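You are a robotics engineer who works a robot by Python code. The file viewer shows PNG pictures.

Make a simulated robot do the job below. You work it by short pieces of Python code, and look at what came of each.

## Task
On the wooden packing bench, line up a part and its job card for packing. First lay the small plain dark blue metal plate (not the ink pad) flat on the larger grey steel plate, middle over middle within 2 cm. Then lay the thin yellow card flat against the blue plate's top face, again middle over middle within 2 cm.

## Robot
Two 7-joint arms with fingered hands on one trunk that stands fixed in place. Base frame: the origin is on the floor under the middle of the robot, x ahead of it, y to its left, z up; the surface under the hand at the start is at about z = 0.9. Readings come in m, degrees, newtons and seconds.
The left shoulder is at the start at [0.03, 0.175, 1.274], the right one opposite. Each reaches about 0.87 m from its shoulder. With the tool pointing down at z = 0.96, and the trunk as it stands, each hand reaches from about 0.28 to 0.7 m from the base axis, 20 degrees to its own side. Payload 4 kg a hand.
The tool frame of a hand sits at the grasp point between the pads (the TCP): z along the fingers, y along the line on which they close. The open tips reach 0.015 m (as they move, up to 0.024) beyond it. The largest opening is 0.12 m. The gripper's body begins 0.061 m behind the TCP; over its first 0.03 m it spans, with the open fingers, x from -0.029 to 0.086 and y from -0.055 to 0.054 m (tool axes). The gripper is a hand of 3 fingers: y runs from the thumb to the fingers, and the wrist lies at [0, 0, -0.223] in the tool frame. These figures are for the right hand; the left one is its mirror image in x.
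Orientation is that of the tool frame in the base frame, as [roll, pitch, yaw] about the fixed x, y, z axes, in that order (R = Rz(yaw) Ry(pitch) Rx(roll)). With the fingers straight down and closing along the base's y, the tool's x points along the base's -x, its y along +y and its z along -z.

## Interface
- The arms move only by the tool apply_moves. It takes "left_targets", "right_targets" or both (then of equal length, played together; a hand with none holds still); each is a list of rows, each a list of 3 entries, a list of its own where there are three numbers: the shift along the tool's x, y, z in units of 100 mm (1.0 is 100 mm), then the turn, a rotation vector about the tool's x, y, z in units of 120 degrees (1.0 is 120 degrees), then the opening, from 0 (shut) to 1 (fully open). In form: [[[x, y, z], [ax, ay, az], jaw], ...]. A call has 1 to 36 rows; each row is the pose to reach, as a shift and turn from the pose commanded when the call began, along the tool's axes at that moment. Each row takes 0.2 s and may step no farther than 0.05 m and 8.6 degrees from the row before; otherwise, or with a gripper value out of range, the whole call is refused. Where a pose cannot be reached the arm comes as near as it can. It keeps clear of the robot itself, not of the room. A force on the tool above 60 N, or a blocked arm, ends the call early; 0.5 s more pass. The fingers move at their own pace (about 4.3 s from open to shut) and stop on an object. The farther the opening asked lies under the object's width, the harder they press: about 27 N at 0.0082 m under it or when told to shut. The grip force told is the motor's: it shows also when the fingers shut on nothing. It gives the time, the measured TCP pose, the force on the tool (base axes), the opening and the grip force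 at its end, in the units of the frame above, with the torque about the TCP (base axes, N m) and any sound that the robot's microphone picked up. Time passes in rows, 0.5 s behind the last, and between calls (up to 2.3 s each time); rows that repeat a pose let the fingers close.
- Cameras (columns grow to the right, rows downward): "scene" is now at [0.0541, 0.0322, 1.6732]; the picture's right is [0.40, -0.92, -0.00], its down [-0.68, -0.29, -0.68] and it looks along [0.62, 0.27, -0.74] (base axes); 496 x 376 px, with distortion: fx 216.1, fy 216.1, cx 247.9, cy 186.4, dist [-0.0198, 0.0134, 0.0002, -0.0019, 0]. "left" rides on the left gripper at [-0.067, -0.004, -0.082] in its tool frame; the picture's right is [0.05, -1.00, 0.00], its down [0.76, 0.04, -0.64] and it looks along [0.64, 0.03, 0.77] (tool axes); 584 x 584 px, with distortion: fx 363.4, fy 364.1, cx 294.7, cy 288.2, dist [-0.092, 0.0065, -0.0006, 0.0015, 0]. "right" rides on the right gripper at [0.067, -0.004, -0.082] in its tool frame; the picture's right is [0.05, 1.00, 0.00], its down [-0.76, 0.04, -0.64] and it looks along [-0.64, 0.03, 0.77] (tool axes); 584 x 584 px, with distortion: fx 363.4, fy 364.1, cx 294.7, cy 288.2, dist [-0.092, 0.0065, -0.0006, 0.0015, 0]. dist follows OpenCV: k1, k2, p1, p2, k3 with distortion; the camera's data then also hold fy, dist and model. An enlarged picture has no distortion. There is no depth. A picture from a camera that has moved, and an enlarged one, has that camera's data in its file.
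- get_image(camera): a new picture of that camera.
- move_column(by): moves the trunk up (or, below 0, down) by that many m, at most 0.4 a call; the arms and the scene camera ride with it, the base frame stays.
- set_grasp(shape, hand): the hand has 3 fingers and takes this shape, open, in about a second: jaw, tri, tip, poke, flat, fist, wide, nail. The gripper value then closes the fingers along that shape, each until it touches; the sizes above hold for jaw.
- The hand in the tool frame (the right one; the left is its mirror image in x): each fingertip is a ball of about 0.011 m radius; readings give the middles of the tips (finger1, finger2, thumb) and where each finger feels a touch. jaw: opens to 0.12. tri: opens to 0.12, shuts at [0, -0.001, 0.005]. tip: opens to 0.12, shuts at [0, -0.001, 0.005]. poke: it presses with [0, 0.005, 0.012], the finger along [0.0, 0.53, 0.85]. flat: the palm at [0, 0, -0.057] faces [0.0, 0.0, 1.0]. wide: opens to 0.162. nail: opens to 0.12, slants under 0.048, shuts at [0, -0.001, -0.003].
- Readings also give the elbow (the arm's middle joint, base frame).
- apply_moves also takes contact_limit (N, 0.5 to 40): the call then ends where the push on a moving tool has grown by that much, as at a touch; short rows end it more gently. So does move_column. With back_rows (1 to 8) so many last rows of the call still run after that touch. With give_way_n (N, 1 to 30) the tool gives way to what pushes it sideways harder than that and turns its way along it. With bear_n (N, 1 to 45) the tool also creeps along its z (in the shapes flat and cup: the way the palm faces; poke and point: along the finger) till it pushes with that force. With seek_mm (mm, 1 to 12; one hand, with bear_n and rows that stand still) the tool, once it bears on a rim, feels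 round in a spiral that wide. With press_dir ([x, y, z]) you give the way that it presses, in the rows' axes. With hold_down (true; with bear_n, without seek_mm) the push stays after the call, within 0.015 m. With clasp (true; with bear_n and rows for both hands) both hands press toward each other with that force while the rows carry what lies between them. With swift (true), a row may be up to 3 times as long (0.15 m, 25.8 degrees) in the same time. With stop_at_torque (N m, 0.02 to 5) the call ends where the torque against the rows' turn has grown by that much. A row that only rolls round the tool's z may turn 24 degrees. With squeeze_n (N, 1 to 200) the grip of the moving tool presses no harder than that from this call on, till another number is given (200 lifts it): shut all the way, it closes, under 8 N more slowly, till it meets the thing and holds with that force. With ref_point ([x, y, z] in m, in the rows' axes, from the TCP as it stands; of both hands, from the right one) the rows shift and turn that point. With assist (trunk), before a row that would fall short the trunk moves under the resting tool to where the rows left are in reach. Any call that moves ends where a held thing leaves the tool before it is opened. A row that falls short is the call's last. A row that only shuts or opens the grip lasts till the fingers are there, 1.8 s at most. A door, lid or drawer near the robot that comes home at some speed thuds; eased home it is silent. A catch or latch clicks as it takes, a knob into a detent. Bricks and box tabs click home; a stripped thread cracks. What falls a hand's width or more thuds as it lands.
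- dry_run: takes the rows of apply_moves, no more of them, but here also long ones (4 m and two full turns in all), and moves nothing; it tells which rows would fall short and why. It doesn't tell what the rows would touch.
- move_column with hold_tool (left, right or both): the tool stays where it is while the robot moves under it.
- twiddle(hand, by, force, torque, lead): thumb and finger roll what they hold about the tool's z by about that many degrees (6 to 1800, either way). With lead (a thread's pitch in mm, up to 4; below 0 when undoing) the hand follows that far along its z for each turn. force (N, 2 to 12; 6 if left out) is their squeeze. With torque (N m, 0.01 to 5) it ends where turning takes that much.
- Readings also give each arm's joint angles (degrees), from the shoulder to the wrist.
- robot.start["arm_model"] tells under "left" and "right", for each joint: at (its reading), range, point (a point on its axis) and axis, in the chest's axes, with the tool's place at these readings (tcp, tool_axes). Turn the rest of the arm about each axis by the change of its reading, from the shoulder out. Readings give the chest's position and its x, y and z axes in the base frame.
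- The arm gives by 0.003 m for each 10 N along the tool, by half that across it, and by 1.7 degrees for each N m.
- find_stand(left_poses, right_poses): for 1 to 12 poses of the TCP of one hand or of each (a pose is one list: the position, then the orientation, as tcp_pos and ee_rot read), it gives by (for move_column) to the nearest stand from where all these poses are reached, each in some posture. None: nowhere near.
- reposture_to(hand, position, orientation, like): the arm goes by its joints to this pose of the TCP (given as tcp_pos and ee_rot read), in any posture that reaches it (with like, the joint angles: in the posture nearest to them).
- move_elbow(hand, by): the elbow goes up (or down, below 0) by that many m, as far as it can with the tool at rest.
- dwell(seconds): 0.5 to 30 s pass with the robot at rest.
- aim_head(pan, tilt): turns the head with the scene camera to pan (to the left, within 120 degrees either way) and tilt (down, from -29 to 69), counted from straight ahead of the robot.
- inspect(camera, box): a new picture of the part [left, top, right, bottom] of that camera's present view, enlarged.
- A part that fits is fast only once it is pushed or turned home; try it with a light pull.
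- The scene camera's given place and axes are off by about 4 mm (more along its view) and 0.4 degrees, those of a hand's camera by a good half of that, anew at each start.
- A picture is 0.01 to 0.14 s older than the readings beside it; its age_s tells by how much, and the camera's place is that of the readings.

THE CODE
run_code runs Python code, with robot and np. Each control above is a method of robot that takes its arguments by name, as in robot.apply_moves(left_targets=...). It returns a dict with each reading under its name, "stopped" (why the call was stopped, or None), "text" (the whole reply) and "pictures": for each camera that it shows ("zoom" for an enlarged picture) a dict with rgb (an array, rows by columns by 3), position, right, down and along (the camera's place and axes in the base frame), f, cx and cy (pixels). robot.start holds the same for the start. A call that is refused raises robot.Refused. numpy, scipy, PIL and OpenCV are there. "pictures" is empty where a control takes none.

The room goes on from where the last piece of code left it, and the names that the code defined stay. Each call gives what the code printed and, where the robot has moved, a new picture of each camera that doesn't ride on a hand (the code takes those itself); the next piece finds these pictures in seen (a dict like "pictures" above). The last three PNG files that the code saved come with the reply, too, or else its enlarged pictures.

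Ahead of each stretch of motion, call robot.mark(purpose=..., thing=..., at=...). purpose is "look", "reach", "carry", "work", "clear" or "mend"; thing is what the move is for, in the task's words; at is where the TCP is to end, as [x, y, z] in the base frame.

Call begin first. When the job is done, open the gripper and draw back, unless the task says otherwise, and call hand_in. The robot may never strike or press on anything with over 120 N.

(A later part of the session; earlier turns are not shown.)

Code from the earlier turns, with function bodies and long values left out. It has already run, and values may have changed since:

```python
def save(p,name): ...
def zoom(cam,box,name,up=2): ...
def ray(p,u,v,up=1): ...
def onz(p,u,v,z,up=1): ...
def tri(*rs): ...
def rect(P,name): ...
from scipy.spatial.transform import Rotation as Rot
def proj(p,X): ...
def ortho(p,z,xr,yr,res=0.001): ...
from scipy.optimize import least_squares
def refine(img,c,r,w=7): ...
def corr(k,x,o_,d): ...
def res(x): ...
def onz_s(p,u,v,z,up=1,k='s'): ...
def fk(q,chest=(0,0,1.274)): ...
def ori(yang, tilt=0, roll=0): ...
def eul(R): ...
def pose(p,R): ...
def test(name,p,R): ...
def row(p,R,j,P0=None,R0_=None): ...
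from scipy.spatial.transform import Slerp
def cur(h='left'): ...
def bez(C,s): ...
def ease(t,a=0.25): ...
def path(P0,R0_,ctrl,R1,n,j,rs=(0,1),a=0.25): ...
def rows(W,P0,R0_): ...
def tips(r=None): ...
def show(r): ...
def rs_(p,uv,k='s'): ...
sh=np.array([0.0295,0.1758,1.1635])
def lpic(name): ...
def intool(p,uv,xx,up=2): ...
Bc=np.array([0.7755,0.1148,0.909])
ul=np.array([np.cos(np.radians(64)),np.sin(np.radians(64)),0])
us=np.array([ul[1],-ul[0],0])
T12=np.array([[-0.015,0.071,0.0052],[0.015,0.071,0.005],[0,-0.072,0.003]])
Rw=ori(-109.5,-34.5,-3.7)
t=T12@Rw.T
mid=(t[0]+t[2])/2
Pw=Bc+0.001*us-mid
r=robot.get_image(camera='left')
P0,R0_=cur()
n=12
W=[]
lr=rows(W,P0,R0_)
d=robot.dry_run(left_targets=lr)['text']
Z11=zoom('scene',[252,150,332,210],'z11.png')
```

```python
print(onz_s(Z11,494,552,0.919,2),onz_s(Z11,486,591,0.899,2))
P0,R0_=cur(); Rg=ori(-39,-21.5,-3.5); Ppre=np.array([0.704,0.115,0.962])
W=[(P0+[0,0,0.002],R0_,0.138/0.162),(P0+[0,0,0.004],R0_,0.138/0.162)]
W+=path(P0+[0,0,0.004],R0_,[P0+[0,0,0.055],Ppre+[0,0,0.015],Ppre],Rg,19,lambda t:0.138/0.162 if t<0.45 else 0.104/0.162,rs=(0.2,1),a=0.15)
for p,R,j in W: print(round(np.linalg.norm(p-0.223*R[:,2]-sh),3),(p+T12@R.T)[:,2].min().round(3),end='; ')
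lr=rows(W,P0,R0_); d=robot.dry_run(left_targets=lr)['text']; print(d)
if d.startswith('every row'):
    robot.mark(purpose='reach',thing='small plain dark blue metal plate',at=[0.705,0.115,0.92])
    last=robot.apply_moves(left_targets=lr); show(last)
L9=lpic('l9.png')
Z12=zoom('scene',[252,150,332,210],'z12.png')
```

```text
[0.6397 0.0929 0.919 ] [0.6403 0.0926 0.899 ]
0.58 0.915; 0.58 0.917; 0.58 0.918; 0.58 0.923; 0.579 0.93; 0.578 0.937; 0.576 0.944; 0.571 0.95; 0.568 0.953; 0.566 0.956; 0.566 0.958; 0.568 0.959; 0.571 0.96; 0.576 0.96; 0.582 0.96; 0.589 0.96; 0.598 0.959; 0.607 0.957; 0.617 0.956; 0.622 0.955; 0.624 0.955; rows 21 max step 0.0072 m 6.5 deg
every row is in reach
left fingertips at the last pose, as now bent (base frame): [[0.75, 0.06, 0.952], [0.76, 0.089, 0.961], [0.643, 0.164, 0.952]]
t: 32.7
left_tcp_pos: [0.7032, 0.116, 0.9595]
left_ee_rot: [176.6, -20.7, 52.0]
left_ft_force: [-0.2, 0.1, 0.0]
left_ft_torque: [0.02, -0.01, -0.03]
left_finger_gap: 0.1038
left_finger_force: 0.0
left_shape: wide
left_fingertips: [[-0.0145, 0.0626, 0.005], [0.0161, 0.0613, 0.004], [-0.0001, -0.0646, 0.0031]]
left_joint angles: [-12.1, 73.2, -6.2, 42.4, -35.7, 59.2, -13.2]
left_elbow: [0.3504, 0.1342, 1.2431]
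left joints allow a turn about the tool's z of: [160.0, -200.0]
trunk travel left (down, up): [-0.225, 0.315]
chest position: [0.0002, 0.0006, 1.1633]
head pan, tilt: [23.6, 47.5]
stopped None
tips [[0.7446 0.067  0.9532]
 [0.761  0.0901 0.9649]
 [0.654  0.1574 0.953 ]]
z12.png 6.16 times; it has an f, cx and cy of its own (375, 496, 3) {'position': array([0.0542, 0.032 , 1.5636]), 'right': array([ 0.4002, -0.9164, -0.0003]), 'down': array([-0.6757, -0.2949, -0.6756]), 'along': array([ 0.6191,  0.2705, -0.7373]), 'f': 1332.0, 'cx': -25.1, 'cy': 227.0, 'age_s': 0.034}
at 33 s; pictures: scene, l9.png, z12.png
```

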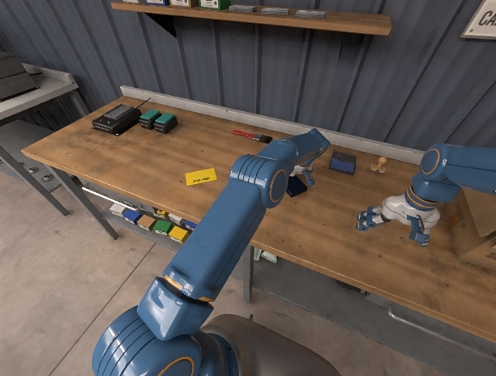

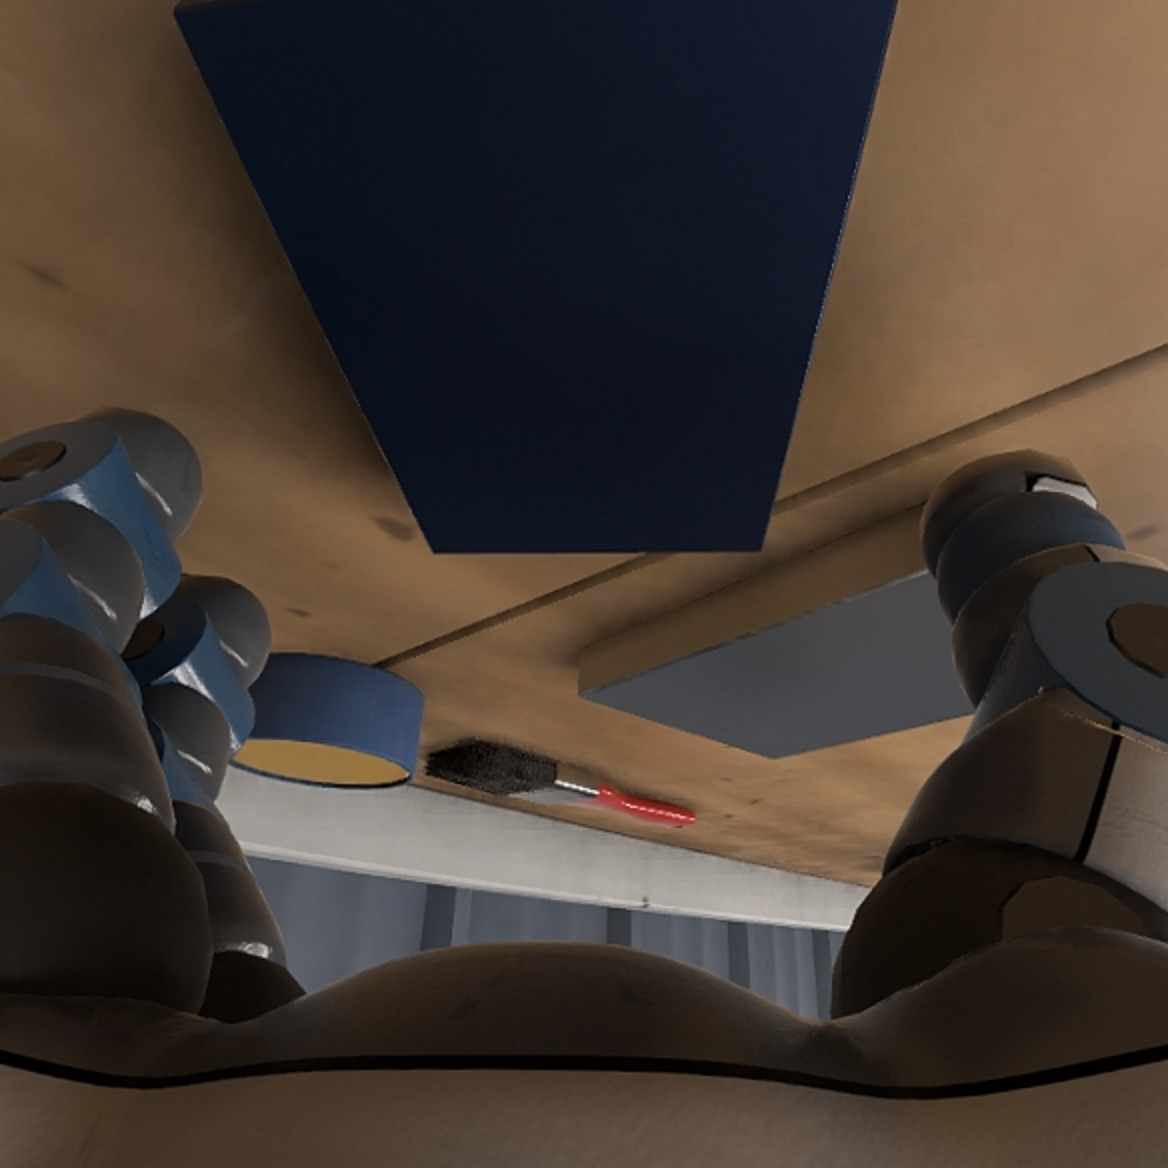

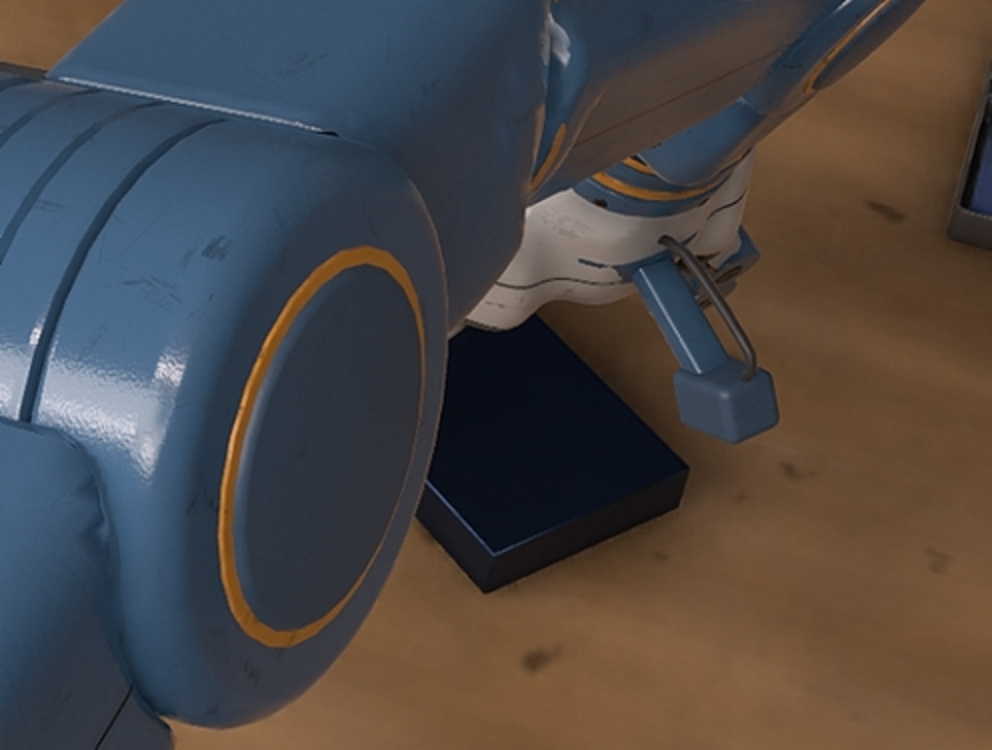

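```python
c=[onz(L9,*uv,0.919,2) for uv in [(175,13),(433,552),(762,551)]]; print(c,(c[0]+c[2])/2,np.degrees(np.arctan2(*(c[1]-c[0])[1::-1])))
s1,s2=onz_s(Z12,494,553,0.919,2),onz_s(Z12,689,468,0.919,2); ang=np.arctan2(*(s1-s2)[1::-1])-np.pi/2
cs=(s1+s2)/2+0.06*np.array([np.cos(ang),np.sin(ang),0]); print(s1,s2,np.degrees(ang),cs)
Bc=((c[0]+c[2])/2+cs)/2; ang=(ang+np.arctan2(*(c[1]-c[0])[1::-1]))/2
ul=np.array([np.cos(ang),np.sin(ang),0]); us=np.array([ul[1],-ul[0],0])
Rg=ori(np.degrees(ang)-90,-21,-3.6)
T8=np.array([[-0.015,0.051,0.005],[0.015,0.051,0.005],[0,-0.052,0.003]]); t=T8@Rg.T
mid=0.5*t[2]+0.33*t[0]+0.17*t[1]
Pg=Bc-mid; Pg[2]=0.9127-t[0,2]
print(Bc,Pg,[((Pg+x-Bc)@ul,(Pg+x-Bc)@us,(Pg+x)[2]) for x in t],np.linalg.norm(Pg-0.223*Rg[:,2]-sh))
P0,R0_=cur()
W=path(P0,R0_,[Pg],Rg,6,0.094/0.162,a=0.4)
lr=rows(W,P0,R0_); d=robot.dry_run(left_targets=lr)['text']; print(d)
if d.startswith('every row') and np.linalg.norm(Bc[:2]-[0.707,0.114])<0.006:
    last=robot.apply_moves(left_targets=lr); show(last)
    if last['stopped'] is None and np.linalg.norm(cur()[0]-Pg)<0.003:
        last=robot.apply_moves(left_targets=[[[0,0,0],[0,0,0],0.0]]); show(last)
L10=lpic('l10.png')
Z13=zoom('scene',[252,150,332,210],'z13.png')
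```

```text
[array([0.701 , 0.0393, 0.919 ]), array([0.7751, 0.1345, 0.919 ]), array([0.7114, 0.1846, 0.919 ])] [0.7062 0.1119 0.919 ] 52.13775308241437
[0.6393 0.0927 0.919 ] [0.7011 0.0436 0.919 ] 51.51858766422817 [0.7075 0.1151 0.919 ]
[0.7069 0.1135 0.919 ] [0.7076 0.114  0.9195] [(np.float64(-0.01140474542431947), np.float64(0.05174052309671413), np.float64(0.9127)), (np.float64(0.016602667370596597), np.float64(0.05106545980467601), np.float64(0.9234298237677473)), (np.float64(0.001882225074048003), np.float64(-0.05151100157742118), np.float64(0.9134609648099177))] 0.6303178825322023
rows 6 max step 0.0108 m 0.3 deg
every row is in reach
left fingertips at the last pose, as now bent (base frame): [[0.749, 0.065, 0.911], [0.765, 0.089, 0.923], [0.657, 0.154, 0.911]]
t: 34.1
left_tcp_pos: [0.7074, 0.1132, 0.9208]
left_ee_rot: [176.5, -21.3, 53.1]
left_ft_force: [0.7, -1.0, 3.3]
left_ft_torque: [0.15, 0.21, -0.03]
left_finger_gap: 0.0939
left_finger_force: 0.1
left_shape: wide
left_fingertips: [[-0.0151, 0.0573, 0.0055], [0.0159, 0.057, 0.0044], [0.0002, -0.0584, 0.0032]]
left_touch: [-, -, [-0.0075, -0.0675, 0.0153]]
left_joint angles: [-11.2, 78.9, -6.9, 37.6, -35.9, 58.1, -12.0]
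left_elbow: [0.357, 0.1279, 1.2106]
left joints allow a turn about the tool's z of: [160.0, -200.0]
trunk travel left (down, up): [-0.225, 0.315]
chest position: [-0.0002, 0.0005, 1.1634]
head pan, tilt: [23.6, 47.5]
stopped None
tips [[0.7454 0.068  0.9135]
 [0.7622 0.091  0.9257]
 [0.6625 0.1502 0.9146]]
t: 36.4
left_tcp_pos: [0.7072, 0.1137, 0.9213]
left_ee_rot: [176.3, -21.3, 53.2]
left_ft_force: [-2.0, 1.2, 5.1]
left_mean force: [-0.63, 0.16, 4.73]
left_ft_torque: [-0.01, -0.07, 0.03]
left_finger_gap: 0.0717
left_finger_force: 27.2
left_shape: wide
left_fingertips: [[-0.0143, 0.0455, 0.005], [0.0157, 0.0431, 0.0043], [-0.0006, -0.0519, 0.0028]]
left_touch: [[-0.0158, 0.0383, 0.0074], [0.014, 0.0363, 0.0098], [-0.0011, -0.0454, 0.0053]]
left_joint angles: [-11.2, 78.6, -6.9, 38.1, -35.9, 57.7, -11.8]
left_elbow: [0.357, 0.1301, 1.2136]
left joints allow a turn about the tool's z of: [160.0, -200.0]
trunk travel left (down, up): [-0.225, 0.315]
chest position: [-0.0005, 0.0002, 1.1646]
head pan, tilt: [23.6, 47.5]
stopped None
tips [[0.7363 0.0762 0.9142]
 [0.751  0.0999 0.9256]
 [0.6669 0.146  0.9154]]
z13.png 6.16 times; it has an f, cx and cy of its own (375, 496, 3) {'position': array([0.0532, 0.0321, 1.5636]), 'right': array([ 0.4002, -0.9164,  0.0001]), 'down': array([-0.6753, -0.2949, -0.6761]), 'along': array([ 0.6196,  0.2705, -0.7369]), 'f': 1332.0, 'cx': -25.1, 'cy': 227.0, 'age_s': 0.049}
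at 36 s; pictures: scene, l10.png, z13.png
```

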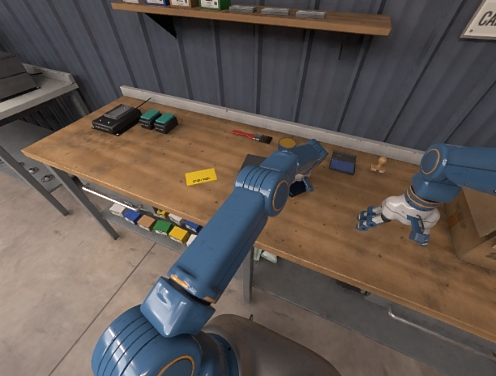

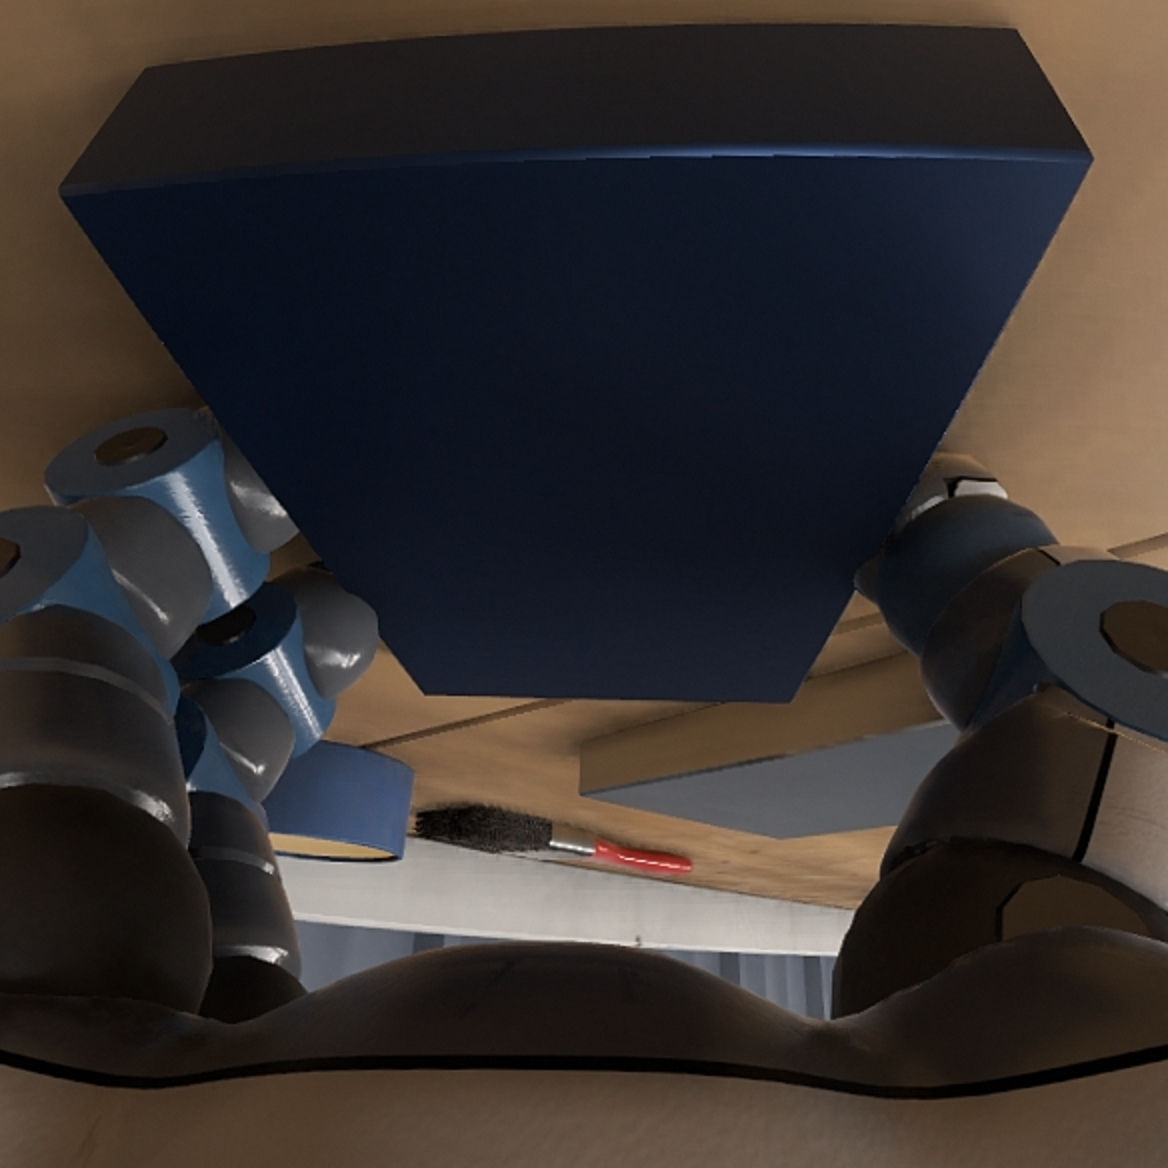

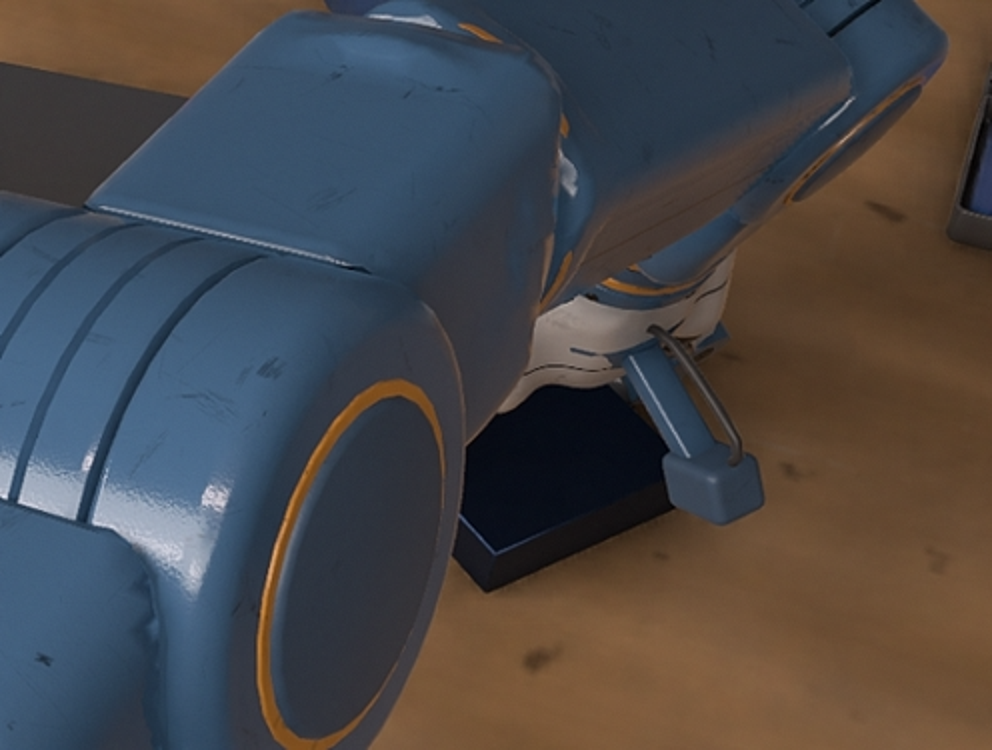

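```python
Pgr,Rgr=cur()
rect([onz(L10,*uv,0.919,2) for uv in [(60,192),(425,694),(792,702),(1093,157)]],'blue in grip')
print(onz_s(Z13,495,553,0.919,2))
Gc=np.array([0.7305,0.2868,0.919]); gang=np.radians(6.9)
Rz=Rot.from_euler('z',gang-ang).as_matrix()
Ppl=Gc+Rz@(Pgr-Bc)+[0,0,0.02]; Rpl=Rz@Rgr
print(Ppl,np.linalg.norm(Ppl-0.223*Rpl[:,2]-sh))
robot.mark(purpose='carry',thing='small plain dark blue metal plate',at=[float(v) for v in Ppl])
P0,R0_=cur()
W=path(P0,R0_,[P0+[0,0,0.025],P0+[-0.003,0.008,0.048]],R0_,7,0.0,a=0.45)
last=robot.apply_moves(left_targets=rows(W,P0,R0_)); show(last)
L11=lpic('l11.png')
```

```text
blue in grip [[0.703  0.0404 0.919 ]
 [0.7785 0.1381 0.919 ]
 [0.7136 0.1887 0.919 ]
 [0.6376 0.0913 0.919 ]] centre [0.7081 0.1146 0.919 ]
  side 0.1234 ang 52.3
  side 0.0823 ang 142.1
  side 0.1235 ang -128.0
  side 0.0828 ang -37.9
[0.6392 0.0925 0.919 ]
[0.7309 0.2867 0.9413] 0.6297868300131123
rows 7 max step 0.0126 m 0.0 deg
t: 38.2
left_tcp_pos: [0.7024, 0.122, 0.9639]
left_ee_rot: [176.3, -21.2, 53.2]
left_ft_force: [0.9, -0.9, -4.6]
left_ft_torque: [-0.01, -0.04, -0.02]
left_finger_gap: 0.0699
left_finger_force: 26.7
left_shape: wide
left_fingertips: [[-0.0173, 0.0458, 0.0052], [0.0158, 0.0411, 0.0047], [0.0005, -0.0497, 0.0029]]
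left_touch: [[-0.0174, 0.0377, 0.004], [0.015, 0.0386, 0.0148], [-0.0014, -0.041, 0.0043]]
left_joint angles: [-12.2, 72.3, -6.9, 42.7, -35.5, 59.3, -12.7]
left_elbow: [0.3485, 0.1401, 1.2497]
left joints allow a turn about the tool's z of: [160.0, -200.0]
trunk travel left (down, up): [-0.225, 0.315]
chest position: [0.0037, 0.0008, 1.1632]
head pan, tilt: [23.6, 47.5]
stopped None
tips [[0.7301 0.0822 0.9556]
 [0.7447 0.1096 0.9677]
 [0.6644 0.1537 0.9584]]
at 38 s; pictures: scene, l11.png
```

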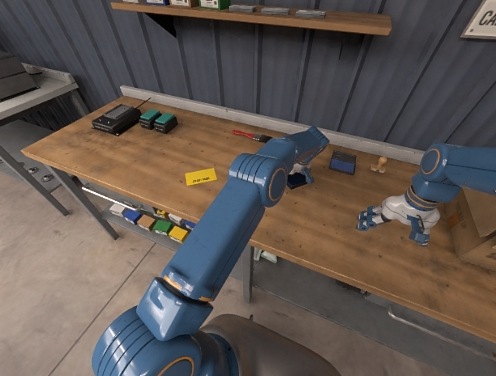

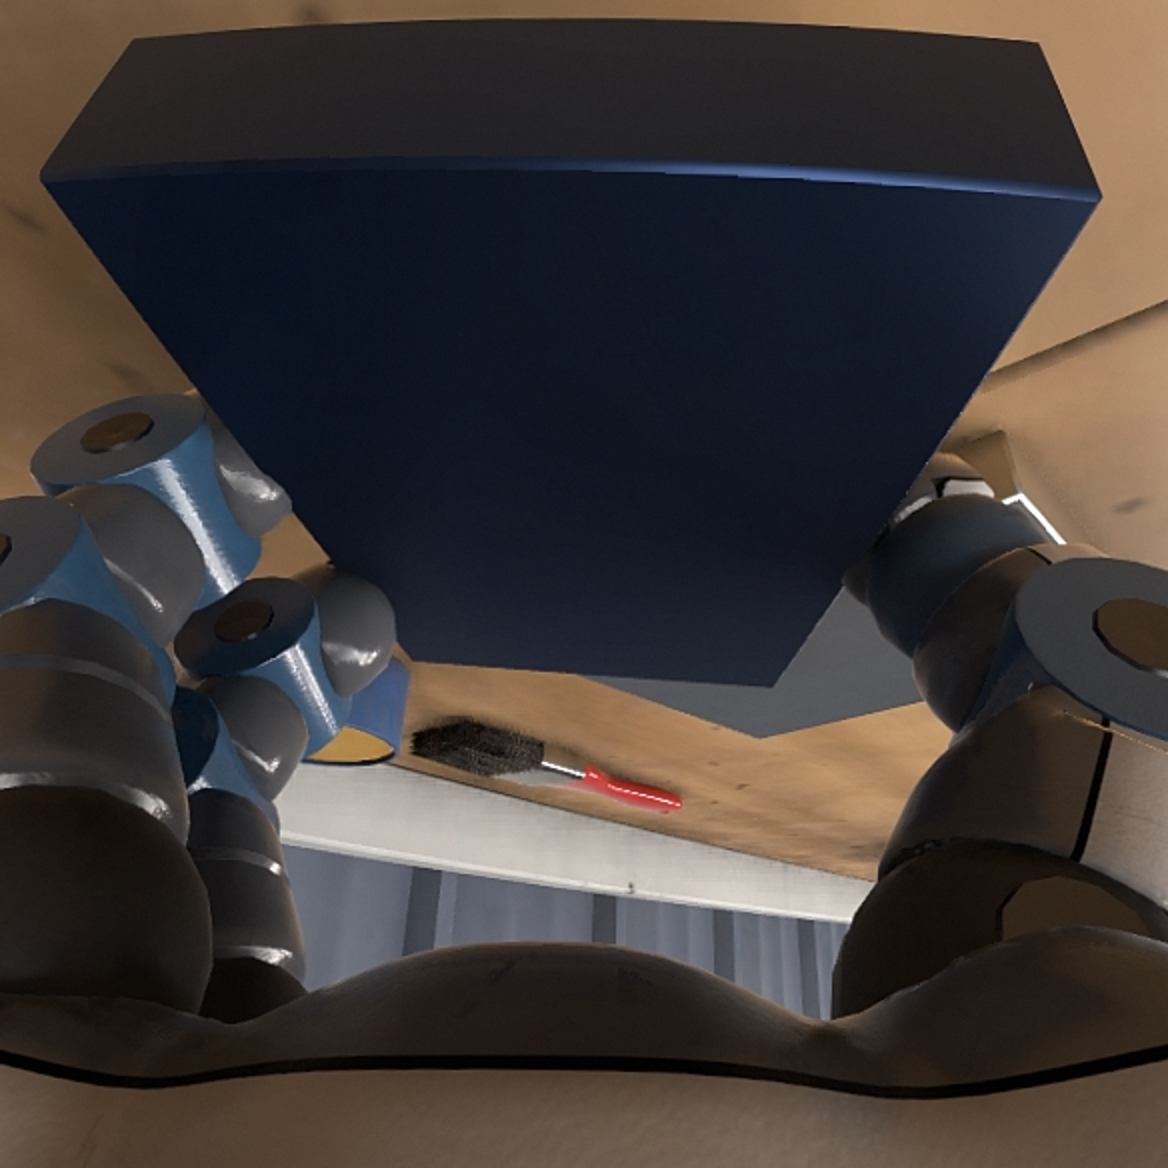

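```python
def pnp(p,M,uv,c0,a0,up=2):
    uv=(np.array(uv,float)+0.5)/up-0.5
    f=lambda x:(proj(p,x[:3]+Rot.from_euler('xyz',x[3:]).apply(M))-uv).ravel()
    s=least_squares(f,np.r_[c0,0,0,a0]); print('pose',s.x[:3],np.degrees(s.x[3:]),'res',np.abs(s.fun).max().round(2))
    return s.x[:3],Rot.from_euler('xyz',s.x[3:]).as_matrix()
MB=np.array([[-.06,-.04,0],[.06,-.04,0],[.06,.04,0],[-.06,.04,0],[-.06,-.04,-.02],[-.06,.04,-.02]])
c10,B10=pnp(L10,MB,[(60,192),(425,694),(792,702),(1093,157),(146,68),(1017,29)],Bc,ang)
c11,B11=pnp(L11,MB,[(41,179),(409,659),(773,686),(1102,197),(134,39),(1039,43)],Bc+[0,0,0.04],ang)
P0,R0_=cur()
dR=B11@B10.T; cnow=Bc+(c11-c10)      # change since it lay on the bench
Rfix=Rot.from_euler('z',gang-ang).as_matrix()@dR.T
Rpl=Rfix@R0_; Ppl=Gc+[0,0,0.02]+Rfix@(P0-cnow)
print(Ppl,eul(Rpl),np.linalg.norm(Ppl-0.223*Rpl[:,2]-sh),Ppl+np.array(last['left_fingertips'])@Rpl.T)
W=path(P0,R0_,[[0.705,0.2,0.975],Ppl+[0,-0.01,0.03],Ppl+[0,0,0.009]],Rpl,13,0.0,a=0.35)
print([round(np.linalg.norm(p-0.223*R[:,2]-sh),3) for p,R,j in W])
lr=rows(W,P0,R0_); d=robot.dry_run(left_targets=lr)['text']; print(d)
if d.startswith('every row') and np.degrees(Rot.from_matrix(dR).magnitude())<7:
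    last=robot.apply_moves(left_targets=lr); show(last)
L12=lpic('l12.png')
Z14=zoom('scene',[222,135,302,195],'z14.png')
```

```text
pose [0.7062 0.1125 0.9208] [-0.0295  0.204  52.1348] res 1.21
pose [0.7044 0.1191 0.9642] [ 2.332   3.9073 50.4615] res 0.86
[0.7298 0.29   0.9403] [np.float64(173.5075270229249), np.float64(-24.760352435216), np.float64(11.1208446350419)] 0.6167312175576058 [[0.7232 0.2417 0.933 ]
 [0.7518 0.2522 0.9469]
 [0.7242 0.3389 0.9328]]
[np.float64(0.622), np.float64(0.618), np.float64(0.613), np.float64(0.608), np.float64(0.605), np.float64(0.604), np.float64(0.605), np.float64(0.608), np.float64(0.612), np.float64(0.614), np.float64(0.616), np.float64(0.616), np.float64(0.616)]
rows 13 max step 0.0257 m 5.1 deg
every row is in reach
left fingertips at the last pose, as now bent (base frame): [[0.724, 0.242, 0.944], [0.753, 0.252, 0.957], [0.724, 0.339, 0.943]]
t: 41.2
left_tcp_pos: [0.7303, 0.2911, 0.9519]
left_ee_rot: [173.6, -24.9, 11.1]
left_ft_force: [-0.1, 0.3, -5.3]
left_ft_torque: [0.04, 0.04, 0.02]
left_finger_gap: 0.0695
left_finger_force: 26.5
left_shape: wide
left_fingertips: [[-0.014, 0.0469, 0.005], [0.0145, 0.0393, 0.0052], [0.0005, -0.0497, 0.0029]]
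left_touch: [[-0.0142, 0.0387, 0.0037], [0.0171, 0.0388, 0.0158], [0.0003, -0.0418, 0.0039]]
left_joint angles: [16.6, 65.1, 14.3, 47.0, -34.4, 43.0, -78.5]
left_elbow: [0.3356, 0.2877, 1.238]
left joints allow a turn about the tool's z of: [100.0, -280.0]
trunk travel left (down, up): [-0.225, 0.315]
chest position: [0.0037, 0.0009, 1.1632]
head pan, tilt: [23.6, 47.5]
stopped None
tips [[0.7268 0.2424 0.9462]
 [0.7512 0.2548 0.9573]
 [0.7248 0.34   0.9445]]
z14.png 6.18 times; it has an f, cx and cy of its own (375, 496, 3) {'position': array([0.0549, 0.0324, 1.5635]), 'right': array([ 0.4002, -0.9164, -0.0002]), 'down': array([-0.676 , -0.2951, -0.6752]), 'along': array([ 0.6187,  0.2703, -0.7376]), 'f': 1336.1, 'cx': 160.1, 'cy': 320.3, 'age_s': 0.026}
at 41 s; pictures: scene, l12.png, z14.png
```

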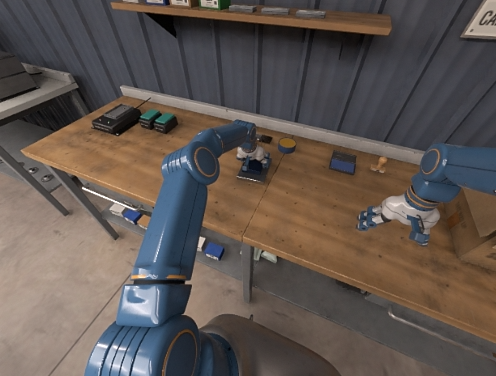

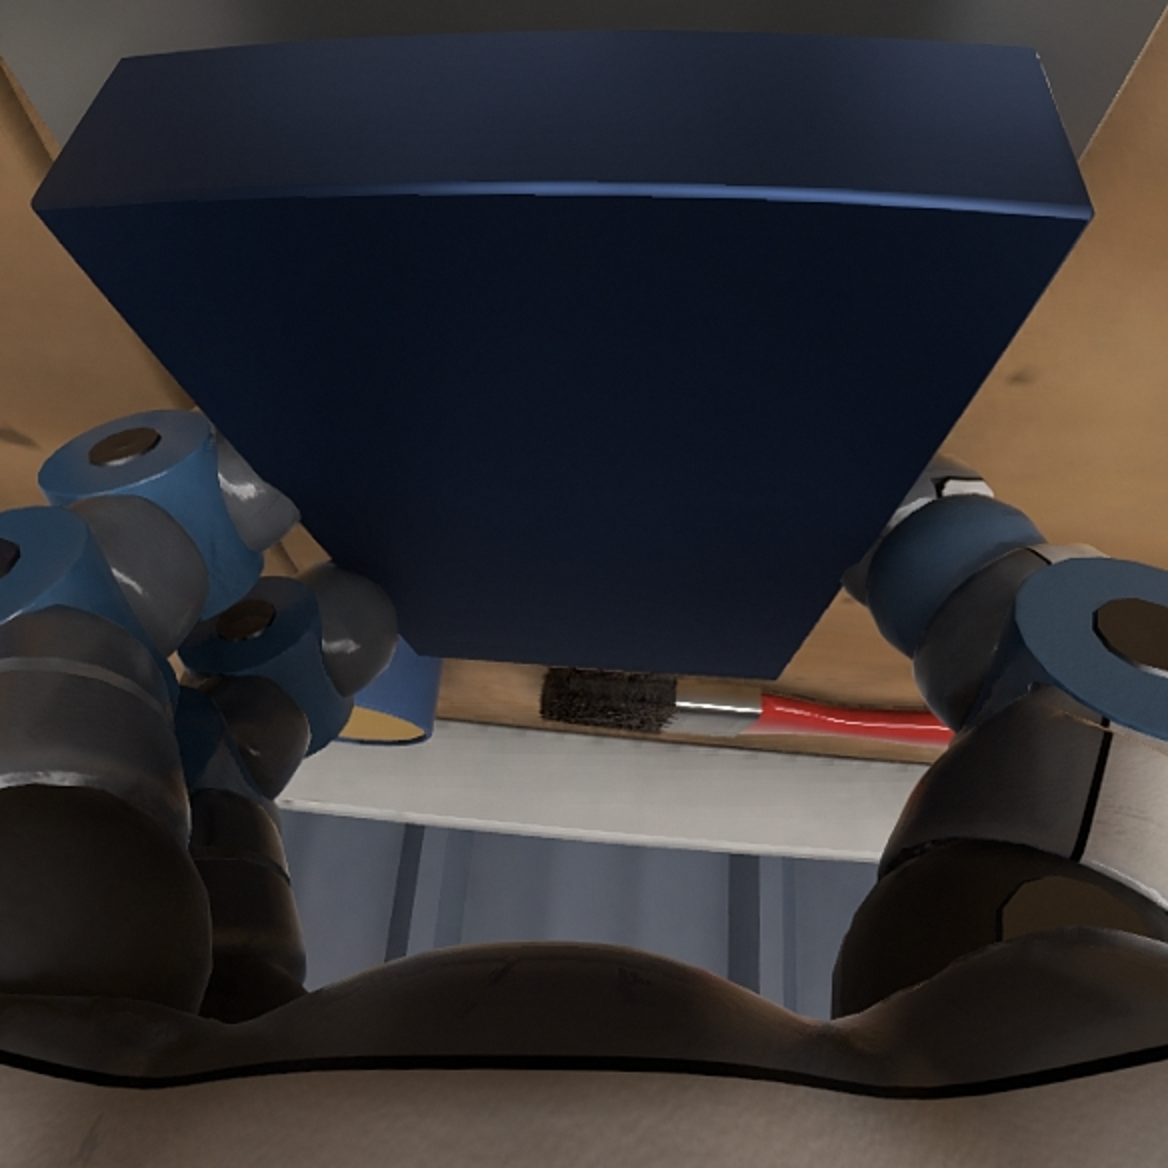

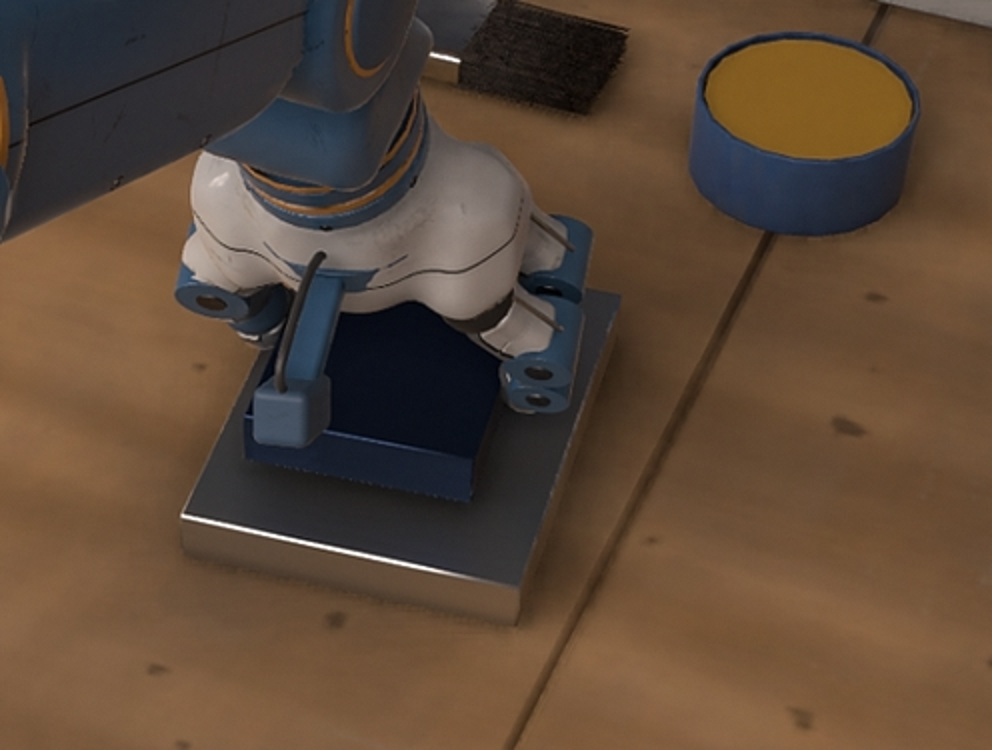

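```python
c12,B12=pnp(L12,MB,[(33,206),(419,655),(780,678),(1093,214),(123,59),(1037,50)],Gc+[0,0,0.03],gang)
print('grey',[onz_s(Z14,*uv,0.919,2) for uv in [(181,515),(520,587),(621,296)]])
cnow=Bc+(c12-c10); print(cnow, 'near right top by scene',onz_s(Z14,474,458,cnow[2],2),'by hand cam',c12+B12@MB[0])
P0,R0_=cur(); dR=B12@B10.T
Rfix=Rot.from_euler('z',gang-ang).as_matrix()@dR.T
Rfix=Rot.from_rotvec(Rot.from_matrix(Rfix).as_rotvec()*0.5).as_matrix()
Rpl=Rfix@R0_; Ppl=Gc+[0,0,0.02]+Rfix@(P0-cnow); print(Ppl-P0,np.degrees(Rot.from_matrix(Rfix).as_rotvec()))
W=[]
for i in range(1,8):
    s=min(1,i/2); p=P0+(Ppl-P0)*s; p[2]=P0[2]-0.0025*i; W.append((p,Slerp([0,1],Rot.from_matrix([R0_,Rpl]))(s).as_matrix(),0.0))
if np.linalg.norm((Ppl-P0)[:2])<0.008:
    last=robot.apply_moves(left_targets=rows(W,P0,R0_),contact_limit=5); show(last)
L13=lpic('l13.png')
Z15=zoom('scene',[222,135,302,195],'z15.png')
```

```text
pose [0.7295 0.289  0.9513] [0.4578 1.8835 8.4166] res 1.16
grey [array([0.6447, 0.3374, 0.919 ]), array([0.659, 0.218, 0.919]), array([0.8168, 0.2364, 0.919 ])]
[0.7301 0.2901 0.9495] near right top by scene [0.681  0.2445 0.9495] by hand cam [0.676  0.2407 0.9529]
[ 0.0003 -0.0032 -0.0105] [-0.1272 -0.8651 -0.6005]
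rows 7 max step 0.0030 m 0.5 deg
t: 43.0
left_tcp_pos: [0.7314, 0.2863, 0.9434]
left_ee_rot: [173.5, -25.8, 10.6]
left_ft_force: [-0.4, 0.8, -2.6]
left_ft_torque: [0.05, -0.03, 0.01]
left_finger_gap: 0.0694
left_finger_force: 27.1
left_shape: wide
left_fingertips: [[-0.014, 0.0469, 0.005], [0.0145, 0.0393, 0.0052], [0.0005, -0.0497, 0.0029]]
left_touch: [[-0.0145, 0.0393, 0.0038], [0.0155, 0.0387, 0.0146], [-0.0011, -0.0428, 0.0037]]
left_joint angles: [16.7, 65.5, 14.0, 48.3, -34.8, 40.5, -78.2]
left_elbow: [0.3354, 0.2901, 1.2364]
left joints allow a turn about the tool's z of: [100.0, -280.0]
trunk travel left (down, up): [-0.226, 0.314]
chest position: [0.0035, 0.0008, 1.1632]
head pan, tilt: [23.6, 47.5]
stopped in row 6 (left hand): the force on the tool changed by as much as was asked; the commanded pose now lies on the row's line, as far along as the tool got
stopped stopped in row 6 (left hand): the force on the tool changed by as much as was asked; the commanded pose now lies on the row's line, as far along as the tool got
tips [[0.7275 0.2376 0.9376]
 [0.7518 0.2498 0.9491]
 [0.7265 0.3353 0.936 ]]
z15.png 6.18 times; it has an f, cx and cy of its own (375, 496, 3) {'position': array([0.0546, 0.0323, 1.5635]), 'right': array([ 0.4002, -0.9164, -0.0002]), 'down': array([-0.6759, -0.295 , -0.6754]), 'along': array([ 0.6189,  0.2704, -0.7375]), 'f': 1336.1, 'cx': 160.1, 'cy': 320.3, 'age_s': 0.041}
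at 43 s; pictures: scene, l13.png, z15.png
```

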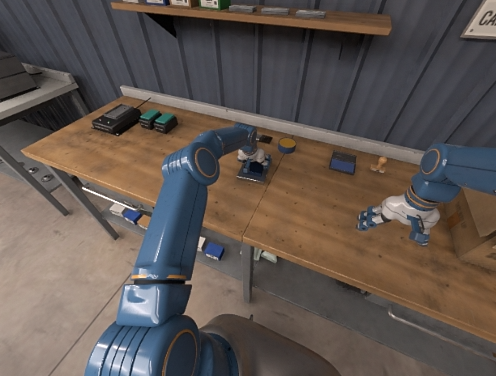

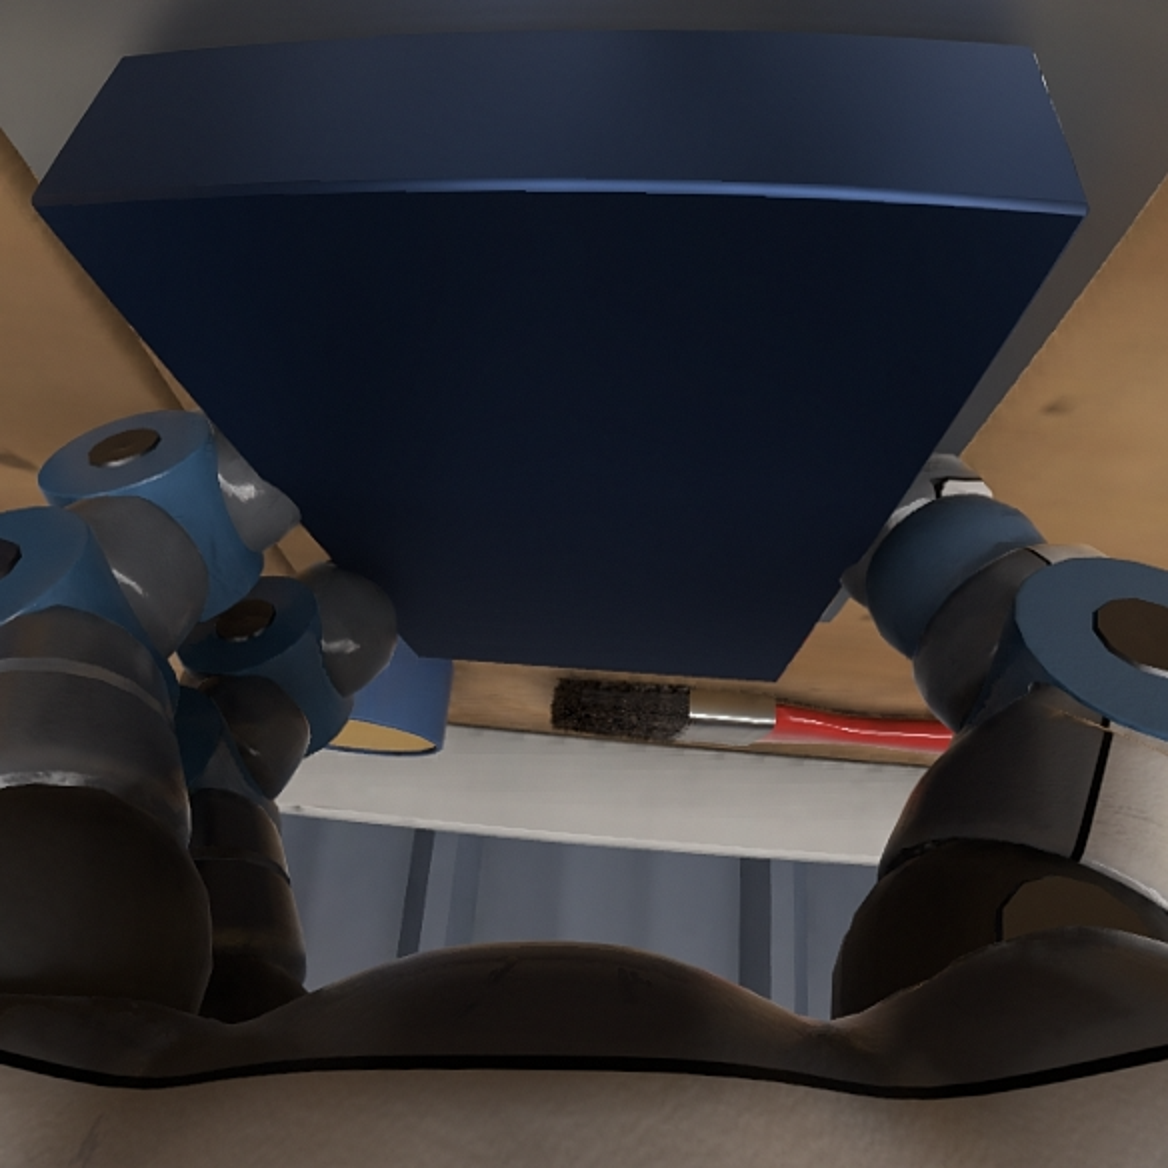

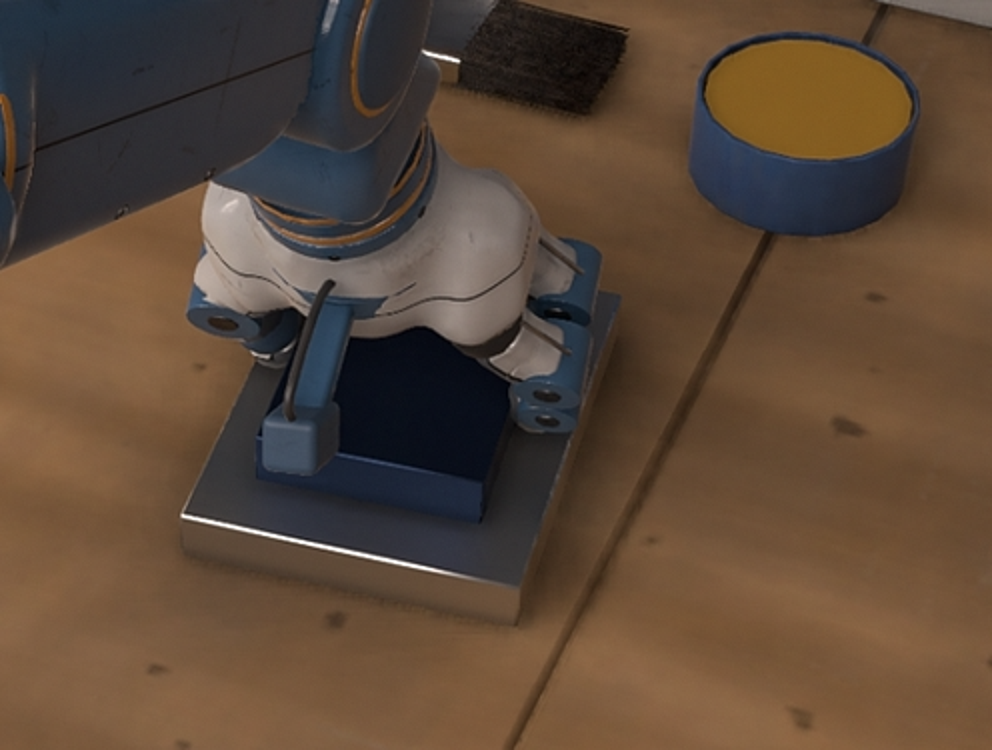

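```python
P0,R0_=cur(); jo=0.098/0.162
robot.mark(purpose='clear',thing='small plain dark blue metal plate',at=[float(v) for v in P0])
last=robot.apply_moves(left_targets=[[[0,0,0],[0,0,0],jo]]); print(last['stopped'],last['left_finger_gap'],last['left_tcp_pos'],last['left_ft_force'],last.get('left_touch'))
if last['left_finger_gap']>0.09:
    P0,R0_=cur(); Pv=np.array([0.605,0.405,0.99]); Rv=ori(5,-8,0)
    W=path(P0,R0_,[P0+[-0.005,0,0.07],[0.68,0.32,1.02],Pv],Rv,17,jo,rs=(0.15,1),a=0.2)
    print([(round(np.linalg.norm(p-0.223*R[:,2]-sh),3),(p+T12@R.T)[:,2].min().round(3)) for p,R,j in W])
    lr=rows(W,P0,R0_); d=robot.dry_run(left_targets=lr)['text']; print(d)
    if d.startswith('every row'):
        robot.mark(purpose='reach',thing='thin yellow card',at=[float(v) for v in Pv])
        last=robot.apply_moves(left_targets=lr); show(last)
L14=lpic('l14.png')
Z16=zoom('scene',[222,135,302,195],'z16.png')
```

```text
None 0.0985 [0.731, 0.2867, 0.943] [0.5, -0.5, -0.5] None
[(np.float64(0.614), np.float64(0.935)), (np.float64(0.613), np.float64(0.942)), (np.float64(0.611), np.float64(0.952)), (np.float64(0.609), np.float64(0.963)), (np.float64(0.609), np.float64(0.972)), (np.float64(0.609), np.float64(0.98)), (np.float64(0.61), np.float64(0.986)), (np.float64(0.61), np.float64(0.991)), (np.float64(0.611), np.float64(0.994)), (np.float64(0.612), np.float64(0.996)), (np.float64(0.612), np.float64(0.997)), (np.float64(0.612), np.float64(0.996)), (np.float64(0.613), np.float64(0.995)), (np.float64(0.613), np.float64(0.992)), (np.float64(0.613), np.float64(0.987)), (np.float64(0.613), np.float64(0.984)), (np.float64(0.613), np.float64(0.983))]
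rows 17 max step 0.0215 m 7.6 deg
every row is in reach
left fingertips at the last pose, as now bent (base frame): [[0.666, 0.396, 0.982], [0.663, 0.426, 0.986], [0.543, 0.401, 0.986]]
t: 48.2
left_tcp_pos: [0.605, 0.4052, 0.9895]
left_ee_rot: [-180.0, -7.9, 94.9]
left_ft_force: [0.9, 0.1, -0.8]
left_ft_torque: [-0.03, 0.02, 0.01]
left_finger_gap: 0.0974
left_finger_force: 0.1
left_shape: wide
left_fingertips: [[-0.0149, 0.06, 0.0052], [0.0154, 0.0585, 0.0052], [-0.0007, -0.0612, 0.003]]
left_joint angles: [13.2, 56.3, -8.3, 48.8, -21.5, 68.5, -5.6]
left_elbow: [0.3205, 0.2968, 1.2855]
left joints allow a turn about the tool's z of: [180.0, -200.0]
trunk travel left (down, up): [-0.226, 0.314]
chest position: [0.0001, -0.0002, 1.1632]
head pan, tilt: [23.6, 47.5]
stopped None
tips [[0.666  0.3963 0.9823]
 [0.6619 0.4261 0.9865]
 [0.544  0.3997 0.9864]]
z16.png 6.18 times; it has an f, cx and cy of its own (375, 496, 3) {'position': array([0.0543, 0.0324, 1.5635]), 'right': array([ 0.4002, -0.9164,  0.    ]), 'down': array([-0.6757, -0.2951, -0.6755]), 'along': array([ 0.619 ,  0.2703, -0.7374]), 'f': 1336.1, 'cx': 160.1, 'cy': 320.3, 'age_s': 0.026}
at 48 s; pictures: scene, l14.png, z16.png
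```

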